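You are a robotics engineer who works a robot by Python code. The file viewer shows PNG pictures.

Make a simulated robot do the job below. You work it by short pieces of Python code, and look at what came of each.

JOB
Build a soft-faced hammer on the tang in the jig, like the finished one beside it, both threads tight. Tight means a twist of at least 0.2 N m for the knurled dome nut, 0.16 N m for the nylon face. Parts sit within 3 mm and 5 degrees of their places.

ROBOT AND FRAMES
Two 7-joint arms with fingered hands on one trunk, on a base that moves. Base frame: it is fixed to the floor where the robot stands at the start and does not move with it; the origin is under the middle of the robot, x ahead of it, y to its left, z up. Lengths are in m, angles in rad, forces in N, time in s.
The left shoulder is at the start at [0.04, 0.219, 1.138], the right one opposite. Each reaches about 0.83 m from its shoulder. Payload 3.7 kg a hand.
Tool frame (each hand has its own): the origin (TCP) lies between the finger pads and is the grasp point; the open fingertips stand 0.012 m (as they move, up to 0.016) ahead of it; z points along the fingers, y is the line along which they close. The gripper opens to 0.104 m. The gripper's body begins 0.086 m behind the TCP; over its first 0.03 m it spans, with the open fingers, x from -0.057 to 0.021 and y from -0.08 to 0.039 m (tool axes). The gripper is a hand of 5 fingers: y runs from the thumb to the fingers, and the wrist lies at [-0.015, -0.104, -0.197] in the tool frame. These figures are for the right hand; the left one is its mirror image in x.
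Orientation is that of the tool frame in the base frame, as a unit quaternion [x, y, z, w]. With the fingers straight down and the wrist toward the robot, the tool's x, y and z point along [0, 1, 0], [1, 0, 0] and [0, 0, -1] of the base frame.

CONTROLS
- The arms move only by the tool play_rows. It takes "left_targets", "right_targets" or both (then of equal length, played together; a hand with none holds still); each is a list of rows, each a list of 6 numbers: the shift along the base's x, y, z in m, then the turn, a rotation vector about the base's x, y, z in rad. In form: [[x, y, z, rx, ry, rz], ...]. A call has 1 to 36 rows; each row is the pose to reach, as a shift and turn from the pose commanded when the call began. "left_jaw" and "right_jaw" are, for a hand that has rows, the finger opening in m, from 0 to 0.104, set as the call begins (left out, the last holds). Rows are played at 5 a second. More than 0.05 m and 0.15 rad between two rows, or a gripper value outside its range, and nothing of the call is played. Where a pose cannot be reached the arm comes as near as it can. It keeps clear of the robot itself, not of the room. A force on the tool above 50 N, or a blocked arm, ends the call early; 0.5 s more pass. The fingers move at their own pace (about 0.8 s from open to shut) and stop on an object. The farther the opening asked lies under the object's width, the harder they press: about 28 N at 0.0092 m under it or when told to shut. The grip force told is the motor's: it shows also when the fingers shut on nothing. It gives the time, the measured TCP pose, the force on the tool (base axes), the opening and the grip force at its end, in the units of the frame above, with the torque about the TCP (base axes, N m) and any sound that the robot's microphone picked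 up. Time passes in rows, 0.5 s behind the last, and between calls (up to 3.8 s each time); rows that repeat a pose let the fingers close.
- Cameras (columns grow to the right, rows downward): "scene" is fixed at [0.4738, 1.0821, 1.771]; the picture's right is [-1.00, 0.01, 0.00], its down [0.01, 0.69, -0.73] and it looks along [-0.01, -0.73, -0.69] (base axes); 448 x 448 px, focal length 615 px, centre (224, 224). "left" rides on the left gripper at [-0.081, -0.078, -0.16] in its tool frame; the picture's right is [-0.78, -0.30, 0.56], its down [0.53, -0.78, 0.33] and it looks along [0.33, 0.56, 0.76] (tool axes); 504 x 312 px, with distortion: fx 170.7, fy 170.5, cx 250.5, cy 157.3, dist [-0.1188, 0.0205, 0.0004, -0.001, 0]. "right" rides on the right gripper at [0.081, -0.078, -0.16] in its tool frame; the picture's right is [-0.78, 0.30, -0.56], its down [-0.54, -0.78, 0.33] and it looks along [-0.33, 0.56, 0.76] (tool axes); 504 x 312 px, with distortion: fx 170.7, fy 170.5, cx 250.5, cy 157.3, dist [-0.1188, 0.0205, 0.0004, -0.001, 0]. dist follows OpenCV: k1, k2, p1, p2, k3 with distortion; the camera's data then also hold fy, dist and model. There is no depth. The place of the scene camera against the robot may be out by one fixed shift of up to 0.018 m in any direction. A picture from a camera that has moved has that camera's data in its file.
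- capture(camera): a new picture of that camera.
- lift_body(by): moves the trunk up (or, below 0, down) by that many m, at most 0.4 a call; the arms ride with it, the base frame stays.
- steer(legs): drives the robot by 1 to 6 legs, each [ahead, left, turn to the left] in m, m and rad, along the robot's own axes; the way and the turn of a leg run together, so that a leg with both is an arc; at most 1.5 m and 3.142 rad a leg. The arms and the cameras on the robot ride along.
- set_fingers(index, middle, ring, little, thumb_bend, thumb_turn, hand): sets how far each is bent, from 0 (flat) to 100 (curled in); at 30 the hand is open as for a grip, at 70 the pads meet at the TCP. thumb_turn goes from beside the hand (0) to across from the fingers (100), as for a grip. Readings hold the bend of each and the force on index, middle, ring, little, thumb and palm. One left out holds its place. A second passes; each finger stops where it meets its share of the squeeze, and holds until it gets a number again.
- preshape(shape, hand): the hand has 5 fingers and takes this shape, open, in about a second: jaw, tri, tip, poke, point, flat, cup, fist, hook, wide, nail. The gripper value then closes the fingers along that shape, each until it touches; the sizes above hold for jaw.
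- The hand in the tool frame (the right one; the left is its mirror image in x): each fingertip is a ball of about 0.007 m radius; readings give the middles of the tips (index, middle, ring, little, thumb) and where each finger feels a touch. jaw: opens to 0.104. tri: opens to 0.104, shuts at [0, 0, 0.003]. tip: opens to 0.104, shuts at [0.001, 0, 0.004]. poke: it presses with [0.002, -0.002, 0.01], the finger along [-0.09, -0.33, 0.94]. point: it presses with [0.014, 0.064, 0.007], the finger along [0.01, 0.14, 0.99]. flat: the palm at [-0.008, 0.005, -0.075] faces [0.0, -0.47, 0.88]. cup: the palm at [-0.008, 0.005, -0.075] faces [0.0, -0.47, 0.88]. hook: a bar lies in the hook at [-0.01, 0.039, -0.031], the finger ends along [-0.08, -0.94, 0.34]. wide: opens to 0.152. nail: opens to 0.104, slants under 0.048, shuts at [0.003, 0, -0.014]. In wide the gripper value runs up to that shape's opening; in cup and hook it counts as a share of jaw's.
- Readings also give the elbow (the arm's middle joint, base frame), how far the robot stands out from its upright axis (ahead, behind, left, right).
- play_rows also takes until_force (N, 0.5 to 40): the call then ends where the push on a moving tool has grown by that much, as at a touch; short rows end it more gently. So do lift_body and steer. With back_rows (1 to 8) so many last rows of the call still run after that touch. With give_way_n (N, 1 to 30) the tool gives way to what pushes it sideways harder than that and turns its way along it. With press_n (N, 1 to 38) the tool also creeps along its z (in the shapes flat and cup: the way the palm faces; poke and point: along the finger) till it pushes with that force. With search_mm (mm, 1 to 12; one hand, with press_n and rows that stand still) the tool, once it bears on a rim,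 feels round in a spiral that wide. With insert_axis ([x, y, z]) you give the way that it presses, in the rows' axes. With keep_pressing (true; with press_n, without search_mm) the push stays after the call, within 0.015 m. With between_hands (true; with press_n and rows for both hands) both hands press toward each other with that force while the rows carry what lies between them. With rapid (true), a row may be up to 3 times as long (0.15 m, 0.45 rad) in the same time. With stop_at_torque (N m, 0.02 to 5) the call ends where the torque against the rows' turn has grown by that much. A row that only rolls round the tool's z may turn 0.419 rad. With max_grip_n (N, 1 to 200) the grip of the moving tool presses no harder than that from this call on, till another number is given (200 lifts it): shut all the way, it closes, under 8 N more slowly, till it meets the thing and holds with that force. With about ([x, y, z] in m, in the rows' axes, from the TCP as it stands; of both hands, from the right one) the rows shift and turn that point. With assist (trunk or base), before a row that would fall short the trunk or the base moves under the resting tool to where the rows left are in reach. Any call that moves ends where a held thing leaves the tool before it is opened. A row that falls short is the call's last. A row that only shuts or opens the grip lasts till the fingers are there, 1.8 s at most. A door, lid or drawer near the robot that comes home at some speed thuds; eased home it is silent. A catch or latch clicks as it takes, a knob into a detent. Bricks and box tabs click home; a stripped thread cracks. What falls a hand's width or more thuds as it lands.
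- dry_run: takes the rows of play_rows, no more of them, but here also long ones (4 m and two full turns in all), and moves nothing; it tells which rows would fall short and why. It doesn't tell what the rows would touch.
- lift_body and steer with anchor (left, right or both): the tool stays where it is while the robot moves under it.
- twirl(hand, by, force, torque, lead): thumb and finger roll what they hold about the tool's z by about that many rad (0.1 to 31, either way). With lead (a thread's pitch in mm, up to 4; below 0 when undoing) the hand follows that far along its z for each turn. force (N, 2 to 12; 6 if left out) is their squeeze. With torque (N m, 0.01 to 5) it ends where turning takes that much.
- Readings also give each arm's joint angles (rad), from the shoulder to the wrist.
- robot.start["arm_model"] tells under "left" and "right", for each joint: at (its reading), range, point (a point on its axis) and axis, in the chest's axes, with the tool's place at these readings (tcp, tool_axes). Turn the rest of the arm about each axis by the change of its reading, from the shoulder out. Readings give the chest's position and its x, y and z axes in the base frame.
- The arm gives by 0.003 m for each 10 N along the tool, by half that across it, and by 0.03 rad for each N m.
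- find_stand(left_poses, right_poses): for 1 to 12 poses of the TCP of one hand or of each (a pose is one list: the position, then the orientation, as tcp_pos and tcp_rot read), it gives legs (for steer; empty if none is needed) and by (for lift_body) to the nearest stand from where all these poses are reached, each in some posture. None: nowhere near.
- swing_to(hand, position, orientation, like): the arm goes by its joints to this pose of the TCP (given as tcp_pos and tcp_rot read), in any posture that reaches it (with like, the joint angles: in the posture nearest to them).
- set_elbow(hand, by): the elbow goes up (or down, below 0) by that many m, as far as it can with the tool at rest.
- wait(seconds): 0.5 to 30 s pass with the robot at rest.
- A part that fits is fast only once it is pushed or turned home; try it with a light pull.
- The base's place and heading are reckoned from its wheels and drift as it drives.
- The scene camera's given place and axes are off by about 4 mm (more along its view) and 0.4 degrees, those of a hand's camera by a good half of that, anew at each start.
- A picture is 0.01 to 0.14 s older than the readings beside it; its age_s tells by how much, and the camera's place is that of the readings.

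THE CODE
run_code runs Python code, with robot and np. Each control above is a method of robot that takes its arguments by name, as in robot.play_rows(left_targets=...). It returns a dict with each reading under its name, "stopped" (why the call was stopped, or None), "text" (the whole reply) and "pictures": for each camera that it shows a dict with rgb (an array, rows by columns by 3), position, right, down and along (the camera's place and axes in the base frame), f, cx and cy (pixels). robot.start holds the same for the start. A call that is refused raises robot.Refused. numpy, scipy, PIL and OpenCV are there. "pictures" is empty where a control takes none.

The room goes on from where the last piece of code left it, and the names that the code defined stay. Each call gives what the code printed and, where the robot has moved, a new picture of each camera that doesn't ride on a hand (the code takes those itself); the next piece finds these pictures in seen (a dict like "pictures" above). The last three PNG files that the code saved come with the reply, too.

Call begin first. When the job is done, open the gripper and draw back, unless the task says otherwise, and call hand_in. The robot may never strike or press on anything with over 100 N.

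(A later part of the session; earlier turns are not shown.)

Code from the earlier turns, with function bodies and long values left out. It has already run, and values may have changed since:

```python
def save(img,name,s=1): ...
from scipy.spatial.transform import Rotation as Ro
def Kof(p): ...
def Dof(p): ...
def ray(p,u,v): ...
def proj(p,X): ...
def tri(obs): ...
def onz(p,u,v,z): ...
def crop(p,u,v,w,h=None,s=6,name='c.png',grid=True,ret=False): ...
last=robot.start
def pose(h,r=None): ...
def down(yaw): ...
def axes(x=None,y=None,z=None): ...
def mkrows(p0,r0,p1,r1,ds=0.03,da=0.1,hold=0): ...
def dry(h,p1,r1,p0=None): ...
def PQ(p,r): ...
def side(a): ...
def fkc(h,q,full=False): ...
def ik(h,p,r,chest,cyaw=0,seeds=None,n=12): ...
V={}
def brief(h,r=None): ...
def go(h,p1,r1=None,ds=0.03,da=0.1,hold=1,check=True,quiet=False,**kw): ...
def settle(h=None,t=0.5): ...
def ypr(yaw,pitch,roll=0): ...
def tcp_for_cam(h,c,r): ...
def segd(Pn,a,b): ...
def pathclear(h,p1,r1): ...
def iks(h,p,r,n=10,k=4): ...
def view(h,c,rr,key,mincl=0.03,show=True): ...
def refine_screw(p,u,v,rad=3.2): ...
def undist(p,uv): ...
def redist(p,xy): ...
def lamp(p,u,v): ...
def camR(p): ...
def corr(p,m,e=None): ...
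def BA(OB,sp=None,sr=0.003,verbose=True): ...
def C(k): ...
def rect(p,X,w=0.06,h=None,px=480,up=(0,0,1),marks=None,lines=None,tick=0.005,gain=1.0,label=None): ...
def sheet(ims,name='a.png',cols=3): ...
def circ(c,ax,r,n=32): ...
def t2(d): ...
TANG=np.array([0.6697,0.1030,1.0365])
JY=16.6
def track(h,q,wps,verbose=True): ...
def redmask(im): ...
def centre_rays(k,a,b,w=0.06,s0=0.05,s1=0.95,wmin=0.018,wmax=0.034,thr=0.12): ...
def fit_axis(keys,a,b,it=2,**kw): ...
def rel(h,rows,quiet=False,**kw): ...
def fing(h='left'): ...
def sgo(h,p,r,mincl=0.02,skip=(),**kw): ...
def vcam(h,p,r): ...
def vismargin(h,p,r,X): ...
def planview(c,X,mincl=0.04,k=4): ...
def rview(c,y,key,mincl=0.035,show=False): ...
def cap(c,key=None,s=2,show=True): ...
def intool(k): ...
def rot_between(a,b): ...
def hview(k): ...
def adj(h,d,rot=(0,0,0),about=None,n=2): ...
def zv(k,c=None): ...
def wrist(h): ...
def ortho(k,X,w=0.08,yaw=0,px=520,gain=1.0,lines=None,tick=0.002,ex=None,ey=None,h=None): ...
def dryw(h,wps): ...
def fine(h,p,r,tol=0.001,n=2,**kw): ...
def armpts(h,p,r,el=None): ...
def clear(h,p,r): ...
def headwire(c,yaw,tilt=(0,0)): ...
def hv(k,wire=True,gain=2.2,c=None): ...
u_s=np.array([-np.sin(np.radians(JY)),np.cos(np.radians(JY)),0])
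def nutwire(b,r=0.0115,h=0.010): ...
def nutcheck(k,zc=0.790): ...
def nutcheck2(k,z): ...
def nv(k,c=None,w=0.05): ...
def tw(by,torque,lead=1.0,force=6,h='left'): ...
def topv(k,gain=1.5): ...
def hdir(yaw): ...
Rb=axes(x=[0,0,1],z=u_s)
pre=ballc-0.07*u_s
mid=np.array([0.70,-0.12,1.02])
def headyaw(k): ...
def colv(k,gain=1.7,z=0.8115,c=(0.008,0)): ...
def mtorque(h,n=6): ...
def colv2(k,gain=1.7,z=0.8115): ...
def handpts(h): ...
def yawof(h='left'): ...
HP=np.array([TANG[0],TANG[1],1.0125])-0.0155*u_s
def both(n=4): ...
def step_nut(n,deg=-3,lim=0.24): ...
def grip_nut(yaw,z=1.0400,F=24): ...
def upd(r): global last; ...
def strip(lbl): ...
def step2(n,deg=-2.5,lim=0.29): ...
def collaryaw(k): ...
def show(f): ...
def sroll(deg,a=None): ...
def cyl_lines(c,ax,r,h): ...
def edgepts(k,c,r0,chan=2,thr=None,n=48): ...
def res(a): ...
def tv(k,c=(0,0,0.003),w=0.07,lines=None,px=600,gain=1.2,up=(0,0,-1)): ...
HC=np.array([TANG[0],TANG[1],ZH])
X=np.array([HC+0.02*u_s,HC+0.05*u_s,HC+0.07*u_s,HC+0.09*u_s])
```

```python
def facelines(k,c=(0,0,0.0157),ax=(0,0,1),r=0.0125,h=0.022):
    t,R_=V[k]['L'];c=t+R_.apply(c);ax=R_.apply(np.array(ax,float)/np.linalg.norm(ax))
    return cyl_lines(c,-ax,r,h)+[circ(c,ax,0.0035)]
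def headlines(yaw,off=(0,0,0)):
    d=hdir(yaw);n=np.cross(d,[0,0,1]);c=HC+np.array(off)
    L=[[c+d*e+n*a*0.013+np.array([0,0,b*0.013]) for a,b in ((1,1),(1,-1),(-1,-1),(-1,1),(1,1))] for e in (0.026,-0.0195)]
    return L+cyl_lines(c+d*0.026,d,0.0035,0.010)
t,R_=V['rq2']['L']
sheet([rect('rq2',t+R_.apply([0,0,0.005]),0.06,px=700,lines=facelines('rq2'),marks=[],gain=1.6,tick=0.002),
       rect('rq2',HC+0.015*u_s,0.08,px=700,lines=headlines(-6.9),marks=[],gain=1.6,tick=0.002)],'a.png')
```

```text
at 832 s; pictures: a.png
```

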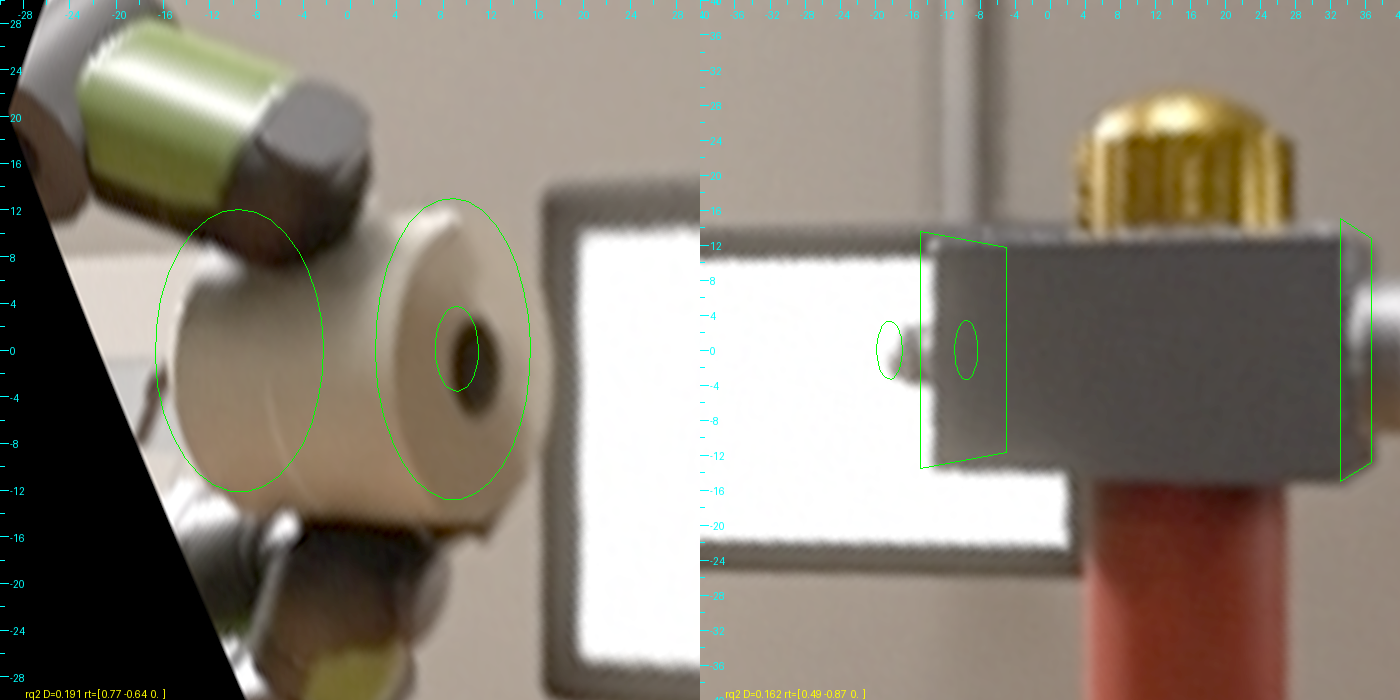

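```python
P8=HC+0.078*u_s
print(dryw('left',[(P8,sroll(-90)),(P8,sroll(0)),(P8,sroll(90))]))
ks=[]
for r in (-90,-45,0,45,90):
    sgo('left',P8,sroll(r),ds=0.02,da=0.08,mincl=0.015);settle();k='rr%d'%r;cap('right',k,show=False);cap('left','lr%d'%r,show=False);ks.append(k);print(last['left_elbow'],last['left_finger forces'])
sheet([rect(k,V[k]['L'][0]+V[k]['L'][1].apply([0,0,0.005]),0.05,px=500,lines=facelines(k),marks=[],gain=1.6,tick=0.002) for k in ks],'a.png')
```

```text
(17, 'every row is in reach')
{'tang': 0.052, 'ref': 0.214, 'refhead': 0.185, 'jig': 0.166, 'head': 0.023, 'board': 0.138, 'bar': 0.149, 'table': 0.172, 'other': 0.128}
left t=833.3 stop: None p [0.6474 0.1776 1.0145] F [0.4, -0.4, 0.1] T [-0.05, -0.01, 0.0] gap 0.0194 grip 8.5 q [ 1.49  1.12 -1.5   1.67  2.26 -0.94  2.15]
    err mm [-0.  -0.1 -0.8] deg [-0.    0.   -0.34]
[0.312, 0.4948, 1.1193] [4.9, 3.1, 0.1, 0.1, 7.3, 0.1]
{'tang': 0.052, 'ref': 0.204, 'refhead': 0.175, 'jig': 0.162, 'head': 0.023, 'board': 0.142, 'bar': 0.146, 'table': 0.165, 'other': 0.129}
left t=836.2 stop: None p [0.6448 0.1789 1.0159] F [-0.4, 0.1, -0.1] T [0.01, -0.01, 0.0] gap 0.0193 grip 8.1 q [ 1.38  1.26 -1.53  1.96  1.7  -0.34  1.99]
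    err mm [-2.6  1.2  0.6] deg [-0.29  0.08  0.01]
[0.2696, 0.5157, 1.113] [4.7, 3.1, 0.0, 0.0, 7.2, 0.0]
{'tang': 0.055, 'ref': 0.199, 'refhead': 0.169, 'jig': 0.156, 'head': 0.023, 'board': 0.201, 'bar': 0.144, 'table': 0.165, 'other': 0.126}
left t=839.4 stop: None p [0.6481 0.1772 1.0137] F [0.1, -0.6, -0.1] T [0.02, 0.0, 0.04] gap 0.0193 grip 8.2 q [ 0.5   1.11 -0.71  1.96  0.44 -0.02  2.27]
    err mm [ 0.7 -0.5 -1.6] deg [ 0.21  0.15 -0.16]
[0.2437, 0.5001, 1.006] [3.7, 2.8, 0.1, 0.0, 7.4, 0.0]
{'tang': 0.053, 'ref': 0.199, 'refhead': 0.168, 'jig': 0.157, 'head': 0.022, 'board': 0.18, 'bar': 0.08, 'table': 0.096, 'other': 0.126}
left t=842.4 stop: None p [0.6487 0.1779 1.0144] F [-0.6, 0.5, -0.1] T [0.0, -0.01, 0.01] gap 0.019 grip 8.4 q [ 0.33  0.79 -0.43  1.66  0.03  0.55  1.82]
    err mm [ 1.3  0.2 -0.9] deg [ 0.2  -0.2  -0.04]
[0.2503, 0.4377, 0.9209] [4.4, 3.0, 0.0, 0.1, 7.6, 0.0]
{'tang': 0.052, 'ref': 0.203, 'refhead': 0.169, 'jig': 0.166, 'head': 0.023, 'board': 0.11, 'bar': 0.056, 'table': 0.075, 'other': 0.133}
left t=845.3 stop: None p [0.6469 0.1771 1.0172] F [0.4, -0.2, -0.1] T [0.02, 0.01, -0.01] gap 0.019 grip 8.5 q [ 0.54  0.6  -0.39  1.25 -0.19  1.22  1.35]
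    err mm [-0.5 -0.6  1.9] deg [-0.14 -0.18 -0.02]
[0.3107, 0.3903, 0.9145] [4.5, 3.0, 0.0, 0.0, 7.6, 0.1]
at 846 s; pictures: scene, a.png
```

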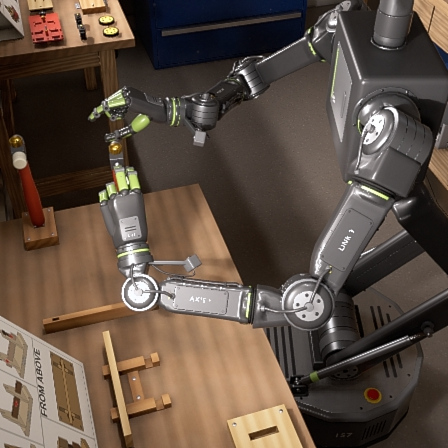

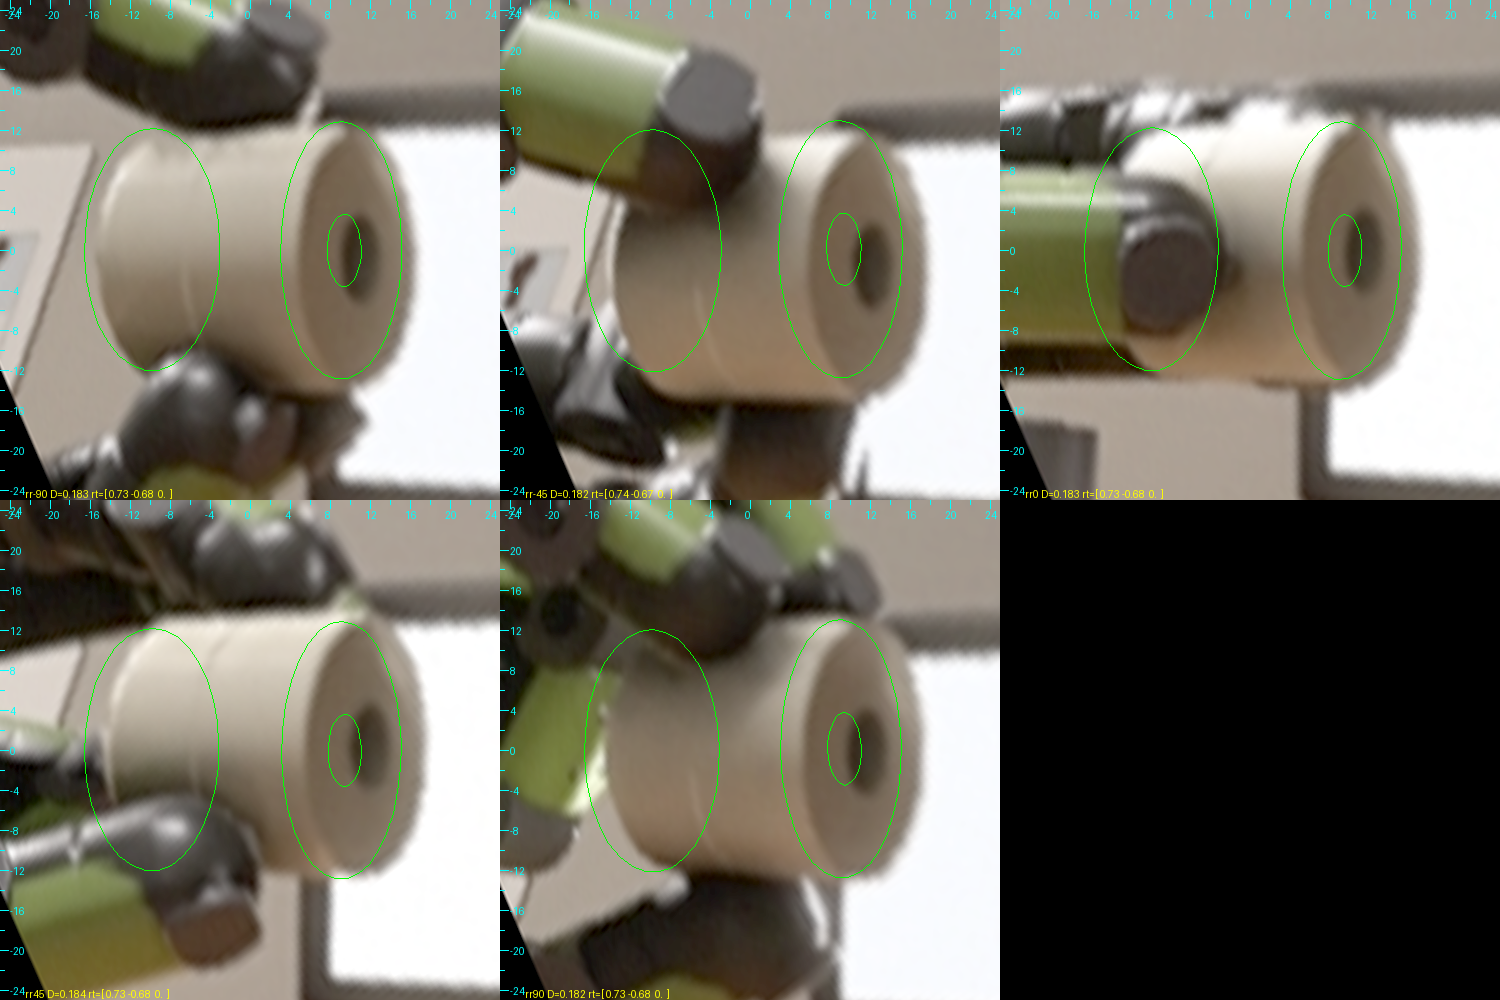

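```python
sgo('left',HC+0.10*u_s,sroll(0),ds=0.02,da=0.08,mincl=0.015)
sgo('left',HC+0.10*u_s,sroll(-45),ds=0.02,da=0.08,mincl=0.015);print(last['left_elbow'])
print(mid,pre,HP)
sgo('right',mid,ypr(50,75))
Rb7=Ro.from_euler('z',-6,degrees=True)*Rb;d7=hdir(-6);HP7=np.array([TANG[0],TANG[1],1.0125])-0.0155*d7
sgo('right',HP7-0.09*d7,Rb7,jaw=0.044)
go('right',HP7-0.05*d7,Rb7)
settle();cap('right','rh0');cap('left','lh0')
```

```text
{'tang': 0.052, 'ref': 0.208, 'refhead': 0.172, 'jig': 0.167, 'head': 0.022, 'board': 0.116, 'bar': 0.058, 'table': 0.076, 'other': 0.136}
left t=850.4 stop: None p [0.6409 0.1988 1.0153] F [0.2, 0.1, 0.3] T [0.0, 0.01, 0.0] gap 0.019 grip 8.4 q [ 0.45  1.18 -0.67  1.95  0.42  0.05  2.32]
    err mm [-0.2 -0.   0. ] deg [ 0.1  -0.28  0.02]
{'tang': 0.075, 'ref': 0.215, 'refhead': 0.183, 'jig': 0.165, 'head': 0.044, 'board': 0.19, 'bar': 0.138, 'table': 0.165, 'other': 0.138}
left t=853.9 stop: None p [0.6411 0.1983 1.015 ] F [0.0, -0.1, 0.4] T [0.01, -0.01, -0.01] gap 0.0202 grip 8.6 q [ 0.81  1.24 -0.84  1.95  1.68 -0.55  1.89]
    err mm [-0.  -0.5 -0.3] deg [-0.01  0.15 -0.05]
[0.2514, 0.5132, 1.0637]
[ 0.7  -0.12  1.02] [0.6961 0.0046 1.0153] [0.6741 0.0881 1.0125]
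{'tang': 0.087, 'ref': 0.142, 'refhead': 0.138, 'jig': 0.186, 'head': 0.05, 'board': 0.431, 'bar': 0.311, 'table': 0.136, 'other': 0.16}
right t=855.9 stop: None p [ 0.701  -0.1187  1.0192] F [0.2, 0.4, 0.5] T [-0.01, 0.0, 0.0] gap 0.0433 grip 0.0 q [ 0.42  0.4  -0.17  1.62 -0.98  0.63  1.72]
    err mm [ 1.   1.3 -0.8] deg [ 0.04  0.03 -0.21]
{'tang': 0.081, 'ref': 0.144, 'refhead': 0.136, 'jig': 0.167, 'head': 0.044, 'board': 0.426, 'bar': 0.358, 'table': 0.137, 'other': 0.182}
right t=859.7 stop: None p [0.6879 0.0005 1.0117] F [0.4, 0.0, 0.8] T [0.0, -0.01, -0.01] gap 0.0433 grip 0.0 q [ 1.13  0.67 -1.34  1.47 -0.1   0.36  2.9 ]
    err mm [-1.2  1.2 -0.8] deg [0.05 0.06 0.13]
right t=860.7 stop: None p [0.6818 0.0381 1.0119] F [-0.4, 0.8, 0.4] T [-0.02, 0.03, 0.0] gap 0.0433 grip 0.1 q [ 1.18  0.61 -1.41  1.49  0.05  0.26  2.76]
    err mm [ 0.1 -0.5 -0.6] deg [ 0.06 -0.05  0.25]
at 861 s; pictures: scene, rh0.png, lh0.png
```

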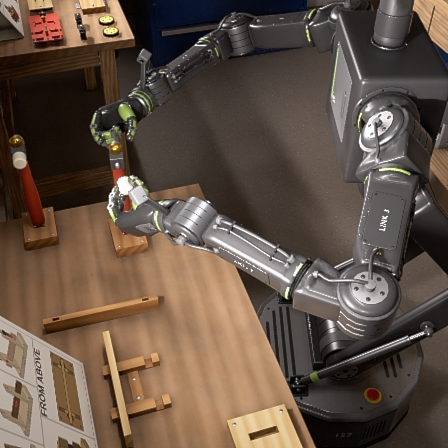

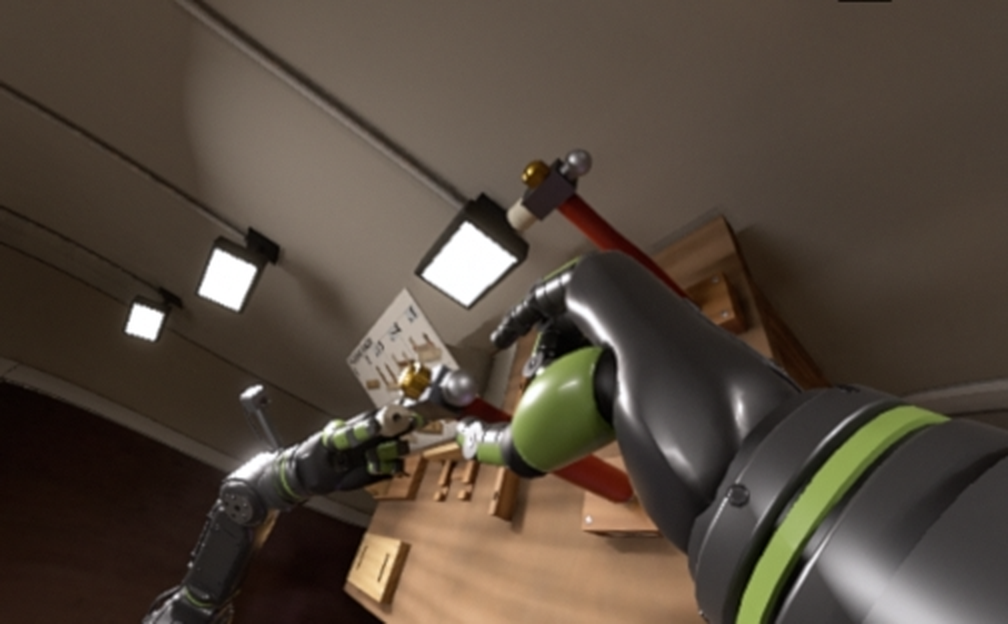

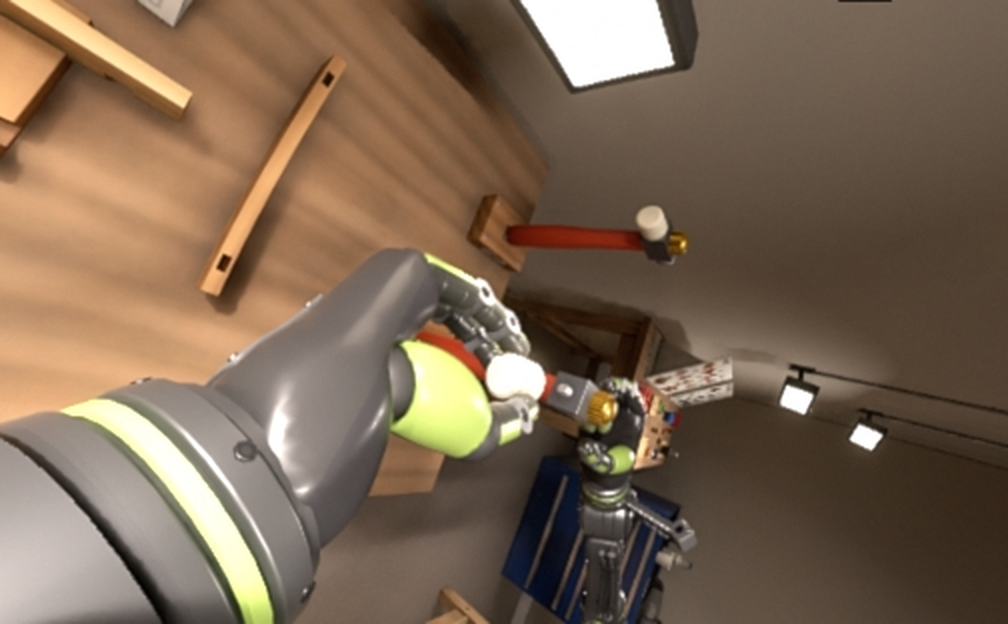

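```python
p=pose('right')[0];d=HP7-p;print(d)
rel('right',[list(d*i/8) for i in range(1,9)]+[list(d)],until_force=3)
settle('right');cap('right','rh1',show=False);cap('left','lh1',show=False)
def hv(k,yaw=-6.9,w=0.08,px=600,c=None,extra=[]):
    t,R_=V[k]['R']
    return rect(k,HC+0.005*u_s if c is None else c,w,px=px,lines=headlines(yaw)+extra,marks=[t+R_.apply(x) for x in np.array(last['right_fingertips'])[[0,4]]],gain=1.5,tick=0.002)
sheet([hv('lh0'),hv('lh1'),hv('rh1')],'a.png')
```

```text
[-0.0095  0.0497  0.0007]
right t=863.6 stop: None p [0.6721 0.0892 1.0133] F [-0.5, -0.2, -0.1] T [0.0, -0.02, 0.02] gap 0.0433 grip 0.1 q [ 1.18  0.51 -1.43  1.5   0.19  0.16  2.62]
right t=864.1 stop: None p [0.6721 0.089  1.0134] F [-0.4, 0.3, 0.5] T [-0.02, 0.02, -0.01] gap 0.0433 grip 0.0 q [ 1.18  0.51 -1.43  1.5   0.19  0.16  2.62]
at 864 s; pictures: scene, a.png
```

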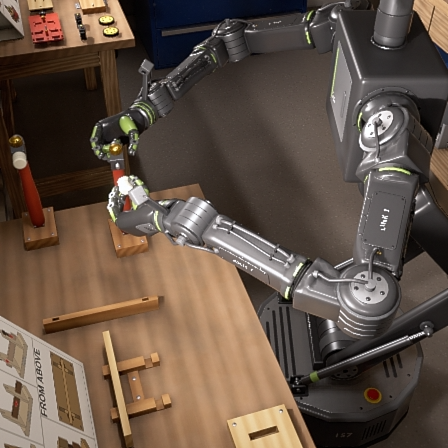

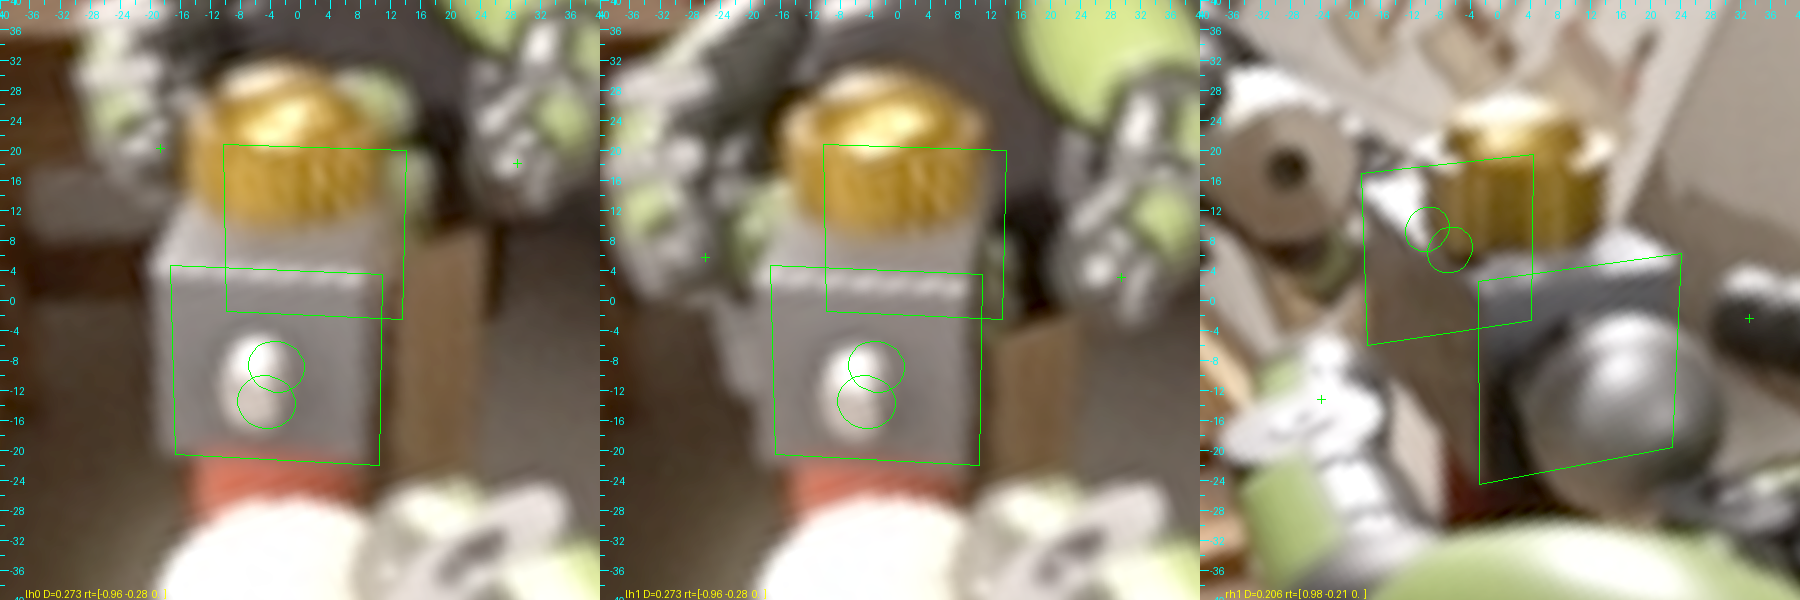

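```python
rel('right',[[0,0,0]]*3,jaw=0.032,max_grip_n=15)
rel('right',[[0,0,0]]*4,jaw=0.012,max_grip_n=15);fing('right')
settle();cap('right','rh2',show=False);cap('left','lh2',show=False)
adj('right',[0,0,0],[0,0,np.radians(6)],about=[TANG[0],TANG[1],1.015],n=4);fing('right')
settle();cap('right','rh3',show=False);cap('left','lh3',show=False)
sheet([hv('lh2',px=500),hv('rh2',px=500),hv('lh3',-1,px=500),hv('rh3',-1,px=500)],'a.png',2)
```

```text
right t=865.1 stop: None p [0.672  0.0889 1.0134] F [-0.3, -0.3, -0.1] T [-0.03, 0.02, -0.01] gap 0.029 grip 0.1 q [ 1.18  0.51 -1.43  1.5   0.19  0.16  2.62]
right t=866.8 stop: None p [0.6721 0.089  1.0133] F [1.0, -0.1, 0.0] T [0.03, 0.03, -0.01] gap 0.0195 grip 14.5 q [ 1.18  0.51 -1.43  1.5   0.19  0.16  2.62]
bend [62.0, 99.0, 100.0, 100.0, 62.0, 100.0] forces [14.2, 0.1, 0.1, 0.0, 14.1, 0.1] gap 0.0195 grip 14.5
   tips [[0.0002, 0.0173, 0.0037], [-0.0076, -0.0036, -0.0566], [-0.0246, -0.0065, -0.0635], [-0.0356, -0.0067, -0.0687], [-0.0002, -0.0189, 0.0024]]
   touch [[0.0008, 0.0128, 0.0036], None, None, None, [-0.0005, -0.0132, 0.0034]]
right t=868.5 stop: None p [0.6736 0.0882 1.0133] F [-0.2, -0.9, 0.4] T [0.01, -0.03, -0.1] gap 0.0191 grip 14.7 q [ 1.26  0.48 -1.52  1.39  0.19  0.33  2.67]
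bend [62.0, 100.0, 100.0, 100.0, 62.0, 100.0] forces [14.5, 0.0, 0.0, 0.0, 14.2, 0.0] gap 0.0191 grip 14.7
   tips [[0.0002, 0.0162, 0.0041], [-0.0085, -0.0012, -0.0595], [-0.0247, -0.0052, -0.0664], [-0.0368, -0.0054, -0.0702], [-0.0002, -0.0189, 0.0024]]
   touch [[0.0001, 0.0117, 0.0039], None, None, None, [0.0005, -0.0138, 0.0032]]
at 869 s; pictures: scene, a.png
```

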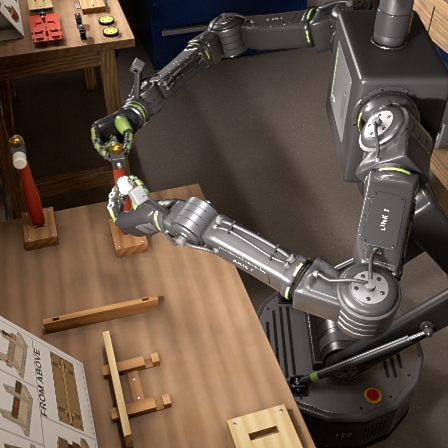

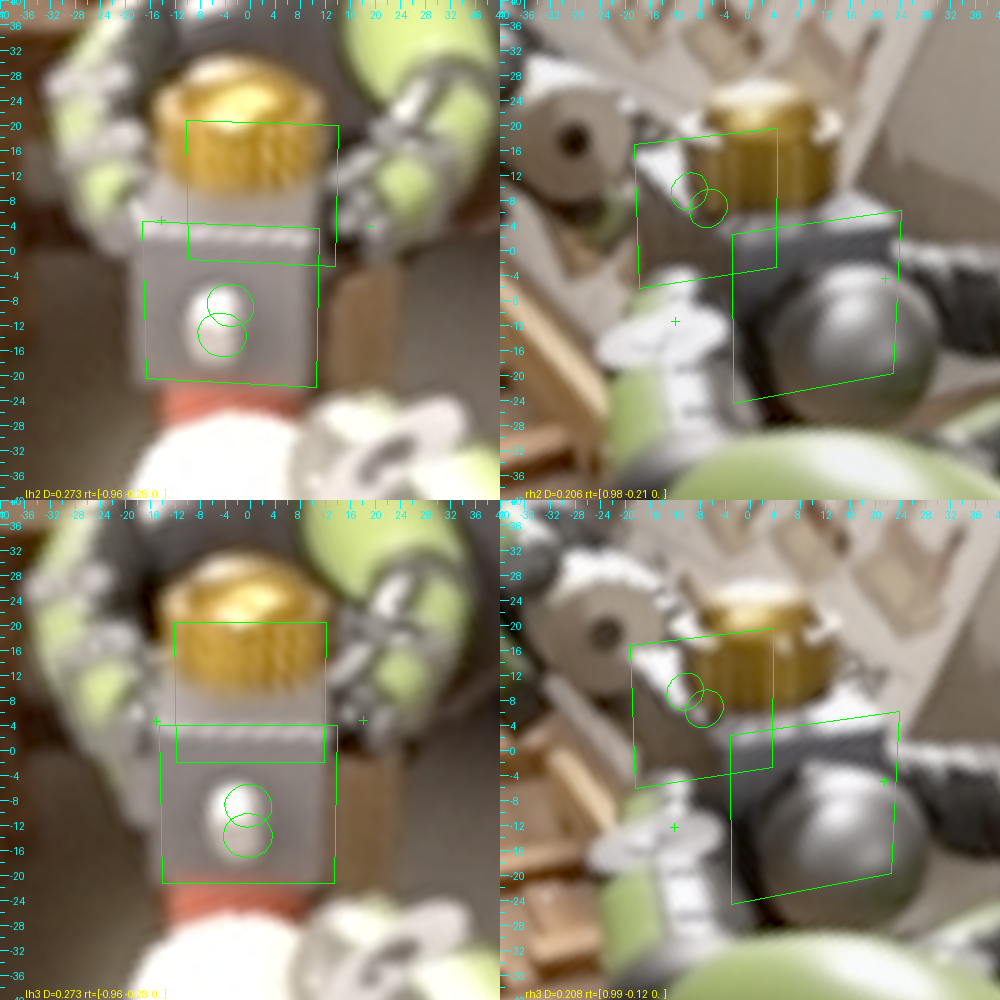

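```python
ims=[nv(k,c=TANG-[0,0,0.008],w=0.07).resize((450,450)) for k in ('r55','r56','r57','r58','r59','r60','r61','r62','rq1')]
ims.append(rect('r63',[TANG[0],TANG[1],0.815],0.08,px=450,gain=1.8,marks=[]))
sheet(ims,'a.png',4)
```

```text
at 869 s; pictures: a.png
```

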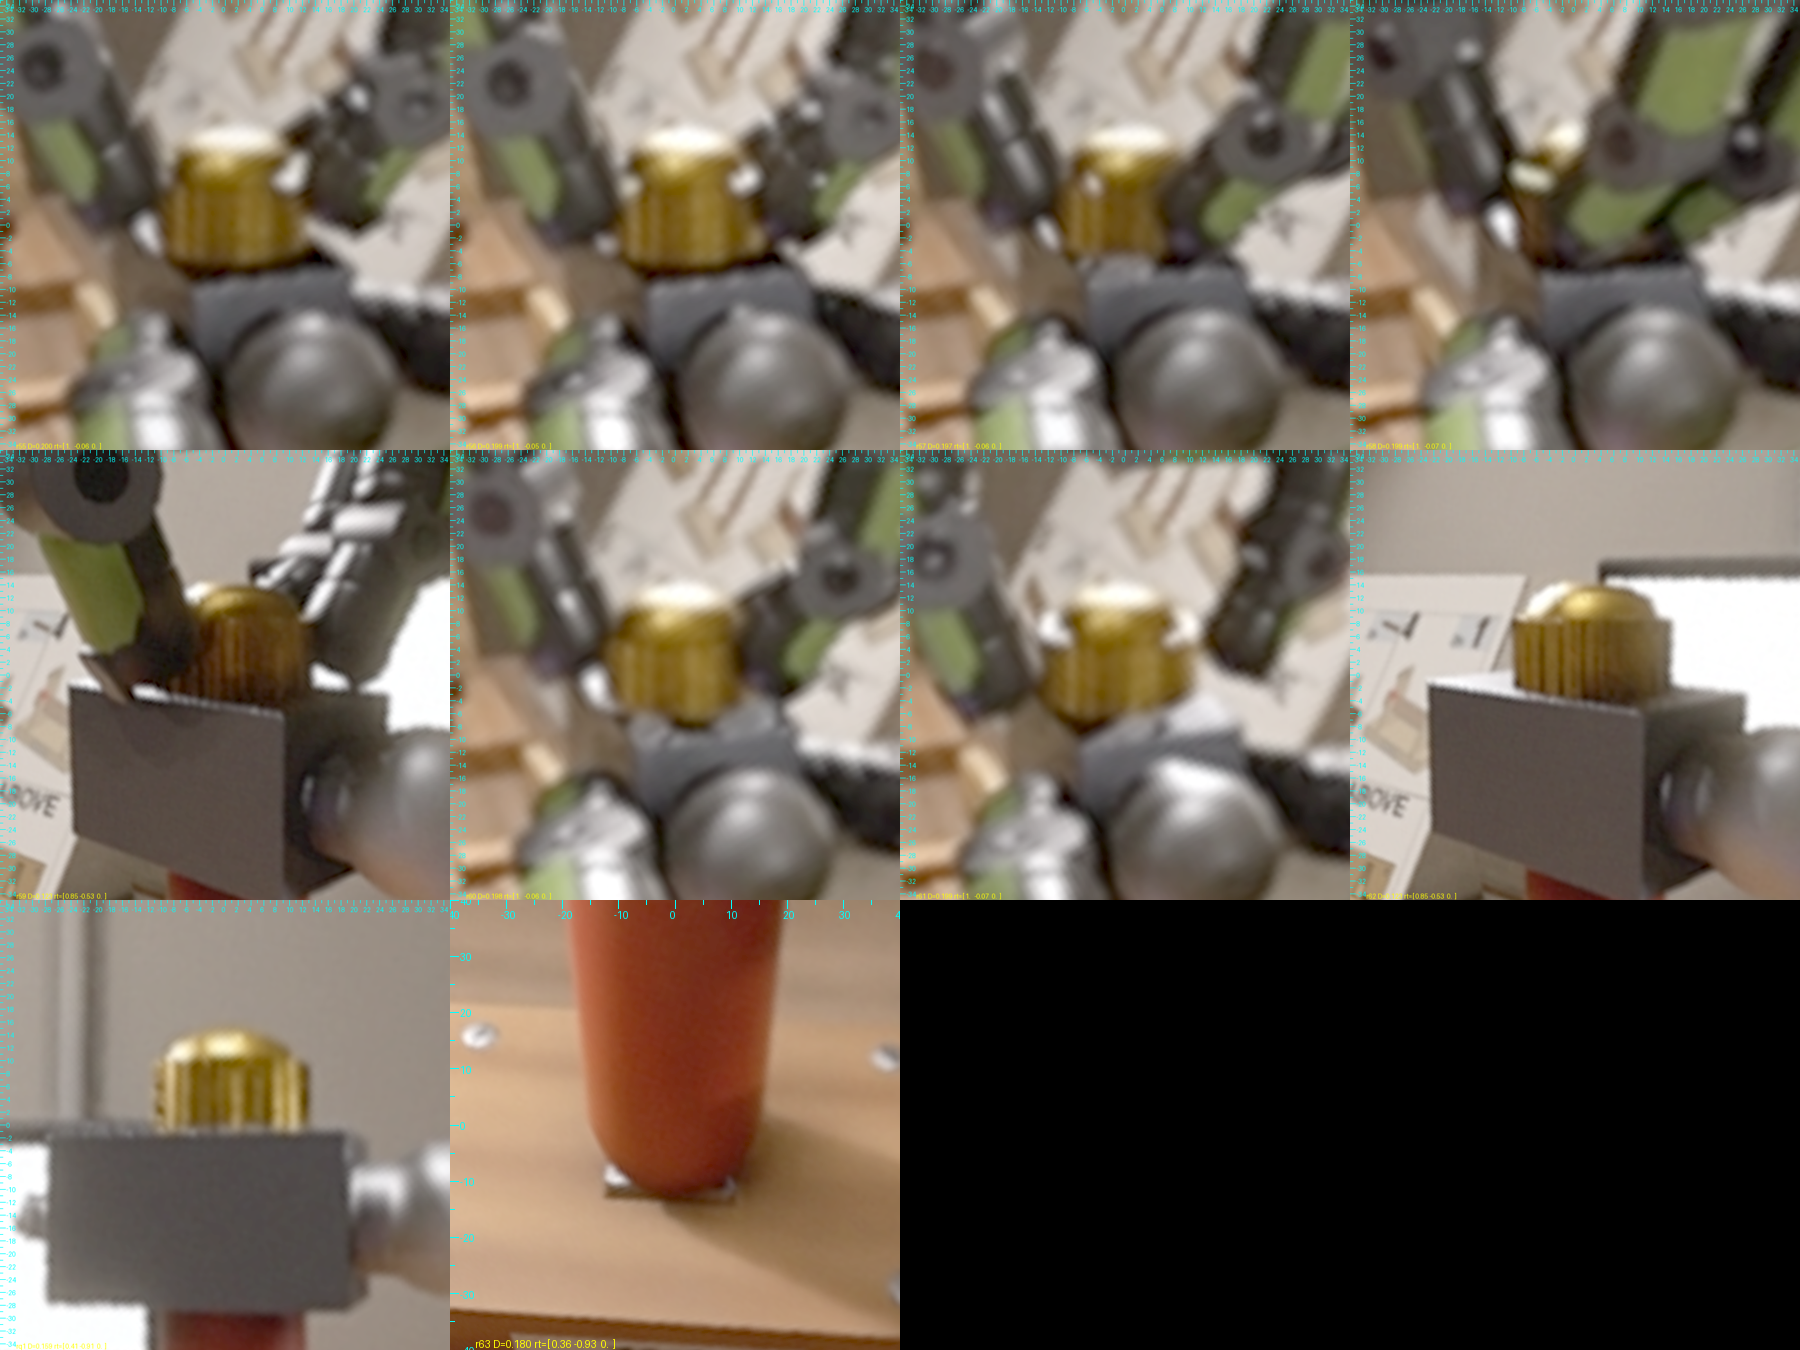

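```python
adj('right',[0,0,0],[0,0,np.radians(1.2)],about=[TANG[0],TANG[1],1.015],n=2)
print(both(3).round(2))
dH=hdir(-1);nH=np.cross(dH,[0,0,1])
RL=lambda r:sroll(r,JY-90-1)
go('left',HC+0.075*dH+0.0015*nH,RL(-45),ds=0.01)
settle();cap('right','rh4',show=False);cap('left','lh4',show=False)
def pair(n,w=0.07,px=750):
    kl,kr='lh%d'%n,'rh%d'%n
    t,R_=V[kl]['L']
    axl=[[t+R_.apply([0,0,z]) for z in (-0.02,0.09)]]+[[t+R_.apply([0,0,z])+nH*s for z in (-0.02,0.09)] for s in (-0.013,0.013)]
    a=rect(kl,HC+0.035*dH,w,px=px,lines=axl+facelines(kl,r=0.013),marks=[],gain=1.0,tick=0.001)
    b=rect(kr,HC+0.03*dH,w,px=px,lines=headlines(-1)+facelines(kr,r=0.013),marks=[],gain=1.5,tick=0.001)
    sheet([a,b],'a.png')
pair(4)
```

```text
right t=869.7 stop: None p [0.6744 0.0876 1.0131] F [0.1, -0.1, -0.2] T [-0.02, 0.03, -0.09] gap 0.0191 grip 14.7 q [ 1.27  0.48 -1.53  1.36  0.19  0.37  2.68]
[ 0.03 -0.01 -0.01  0.06  0.03 -0.23  0.01 -0.02 -0.09  0.72 -0.07  0.34]
left t=872.5 stop: None p [0.6508 0.1763 1.0147] F [0.8, -0.5, 0.0] T [0.02, -0.02, 0.01] gap 0.0183 grip 8.2 q [ 0.85  1.17 -0.87  1.94  1.57 -0.57  1.98]
    err mm [-0.2  0.7 -0.6] deg [0.07 0.08 0.36]
at 873 s; pictures: scene, a.png
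```

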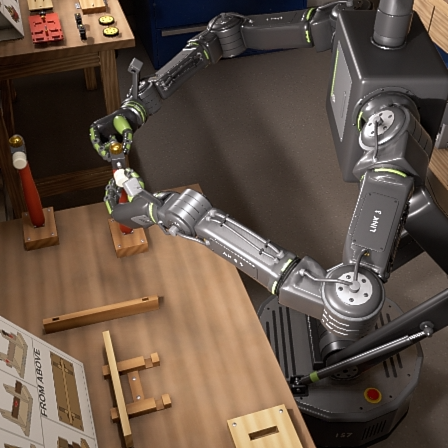

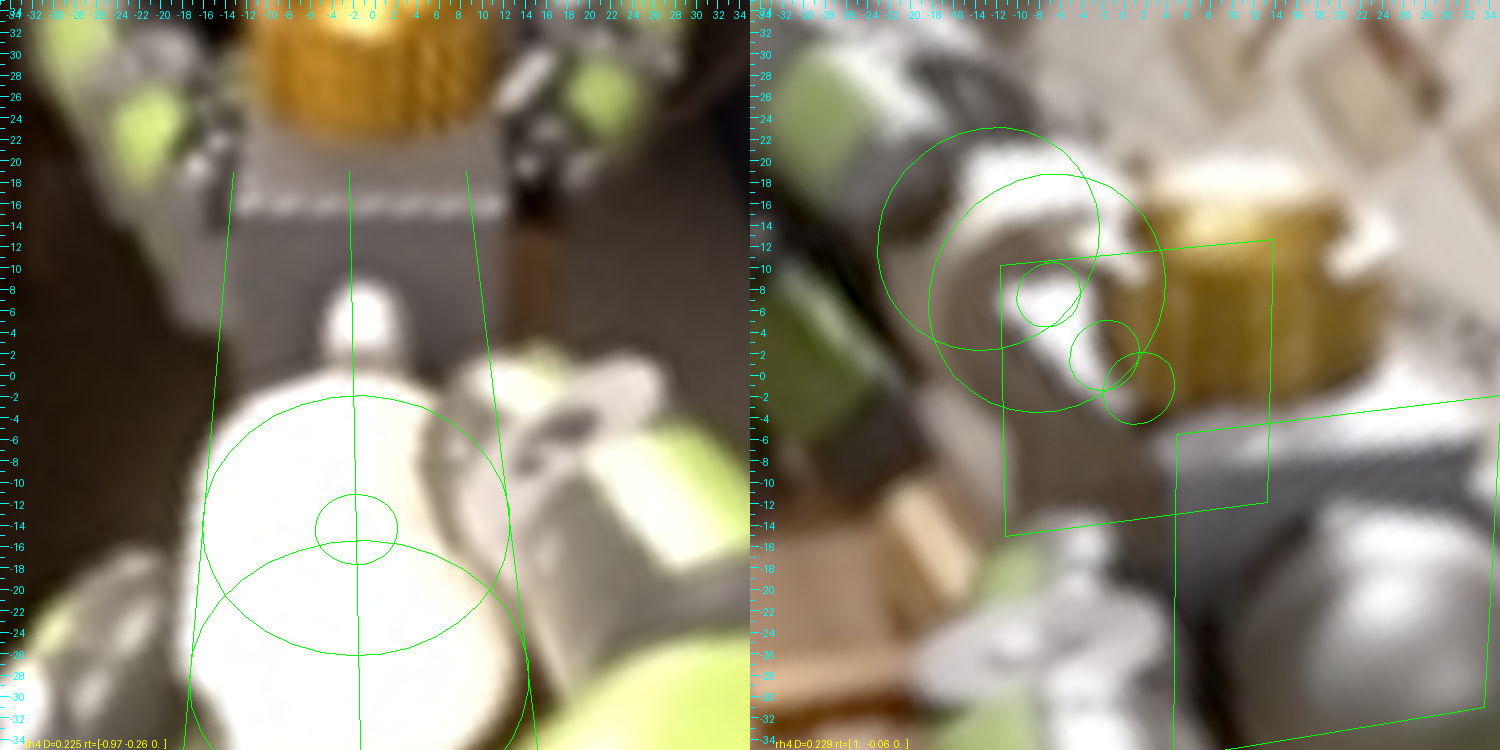

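```python
adj('left',-0.0017*nH)
def rollrows(deg,adv=0.0,step=6,hold=1,ax=None):
    ax=-dH if ax is None else ax
    n=max(1,int(np.ceil(abs(deg)/step)))
    rows=[list(np.r_[ax*adv*i/n,ax*np.radians(deg)*i/n]) for i in range(1,n+1)]
    return rows+[rows[-1]]*hold
rows=rollrows(-90)
print(robot.dry_run(left_targets=[list(map(float,r)) for r in rows])['text'].split('\n')[0], pathclear('left',pose('left')[0],RL(-135)))
```

```text
left t=873.9 stop: None p [0.6505 0.1758 1.0151] F [-0.5, -0.5, 0.6] T [0.0, 0.0, 0.02] gap 0.0179 grip 8.6 q [ 0.85  1.17 -0.87  1.94  1.57 -0.57  1.99]
every row is in reach {'tang': 0.049, 'ref': 0.2, 'refhead': 0.171, 'jig': 0.162, 'head': 0.02, 'board': 0.08, 'bar': 0.148, 'table': 0.166, 'other': 0.07}
at 874 s; pictures: scene
```

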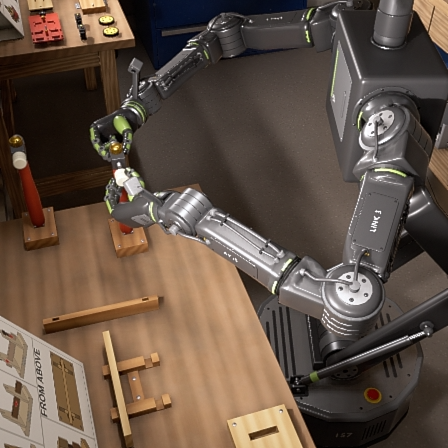

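```python
fing();settle();cap('right','rh5',show=False);cap('left','lh5',show=False)
rel('left',rollrows(-90));fing();print(last['left_elbow'])
settle();cap('right','rh6',show=False);cap('left','lh6',show=False)
def lt(k,w=0.08,px=600,gain=1.0,zc=0.02):
    L=[[[0,0,z] for z in (-0.03,0.12)]]+[[np.array([0,0,z])+np.array([0.6937,-0.7203,0])*s for z in (-0.03,0.12)] for s in (-0.013,0.013)]+cyl_lines([0,0,0.0157],[0,0,-1],0.013,0.022)
    return rect(intool(k),[0,0,zc],w,px=px,up=(0,0,1),lines=L,gain=gain,tick=0.001,marks=[],label=k)
sheet([lt(k) for k in ('lf6','lh5','lh6')],'a.png')
```

```text
bend [64.0, 63.0, 100.0, 100.0, 63.0, 100.0] forces [5.7, 2.5, 0.1, 0.0, 7.3, 0.0] gap 0.0179 grip 8.6
   tips [[-0.0083, 0.0153, 0.004], [0.0077, 0.0163, 0.0042], [0.0251, -0.0057, -0.0654], [0.0372, -0.0049, -0.0705], [-0.0002, -0.0173, 0.0035]]
   touch [[-0.0069, 0.0113, 0.0042], [0.0067, 0.0114, 0.0044], None, None, [0.0, -0.0122, 0.003]]
left t=877.8 stop: None p [0.6493 0.1734 1.0149] F [-0.2, 1.3, -0.4] T [0.01, 0.04, 0.02] gap 0.018 grip 8.5 q [ 1.15  0.82 -0.93  1.23  2.31 -1.6   2.67]
bend [64.0, 63.0, 100.0, 100.0, 63.0, 100.0] forces [6.0, 2.2, 0.0, 0.0, 7.3, 0.1] gap 0.018 grip 8.5
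   tips [[-0.0083, 0.0153, 0.004], [0.0077, 0.0163, 0.0042], [0.0251, -0.0057, -0.0654], [0.0372, -0.0049, -0.0705], [-0.001, -0.0182, 0.003]]
   touch [[-0.0068, 0.0114, 0.0043], [0.0056, 0.0106, 0.0041], None, None, [-0.0017, -0.0112, 0.0028]]
[0.37, 0.4402, 1.0511]
at 878 s; pictures: scene, a.png
```

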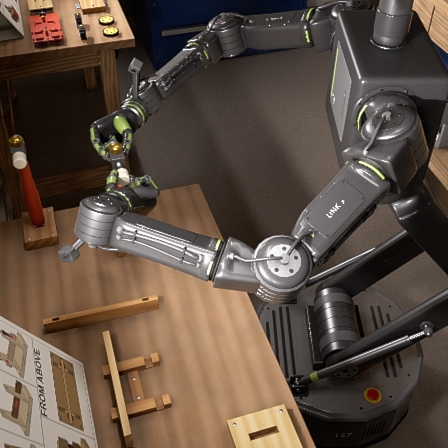

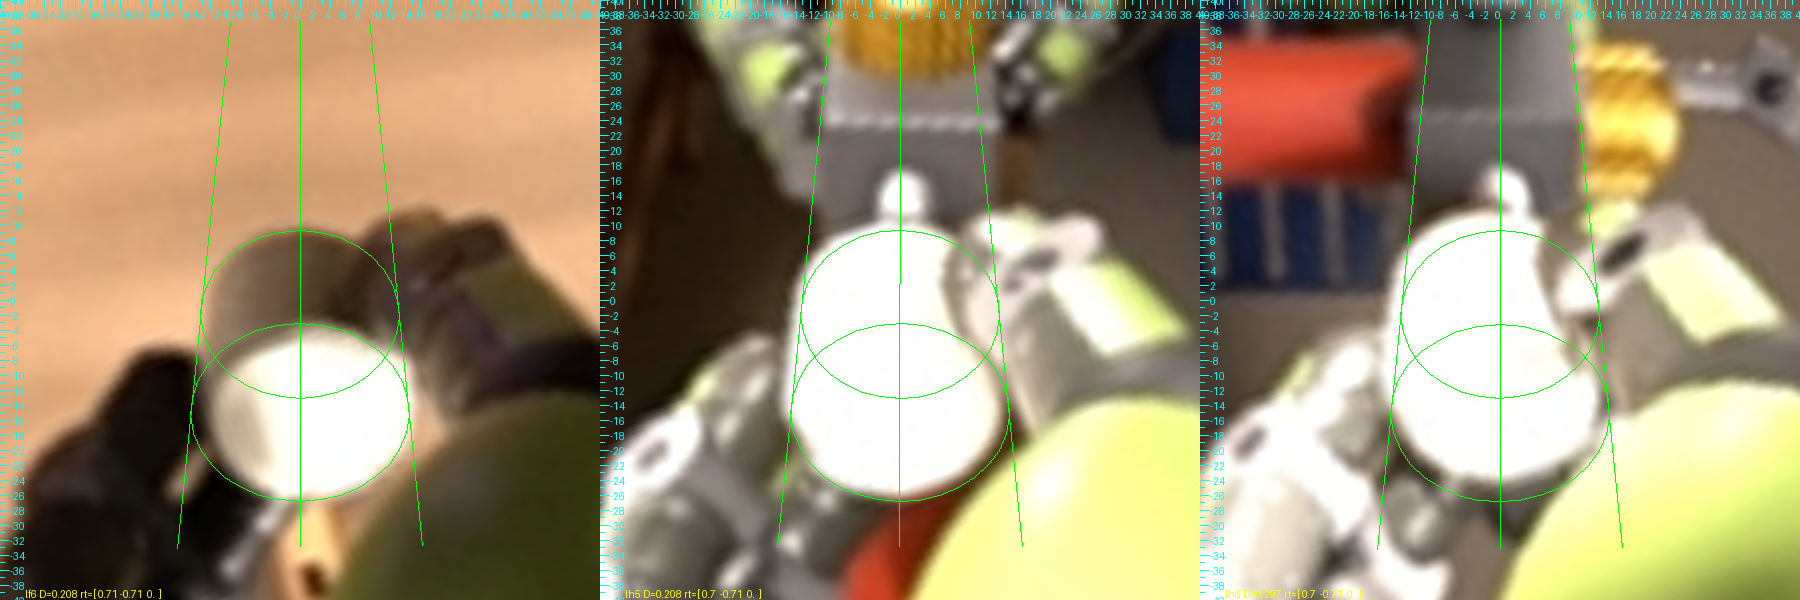

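```python
sheet([rect(k,HC+0.04*dH,0.06,px=800,lines=headlines(-1)+facelines(k,r=0.013),marks=[],gain=1.3,tick=0.001) for k in ('rh5','rh6')],'a.png')
```

```text
at 878 s; pictures: a.png
```

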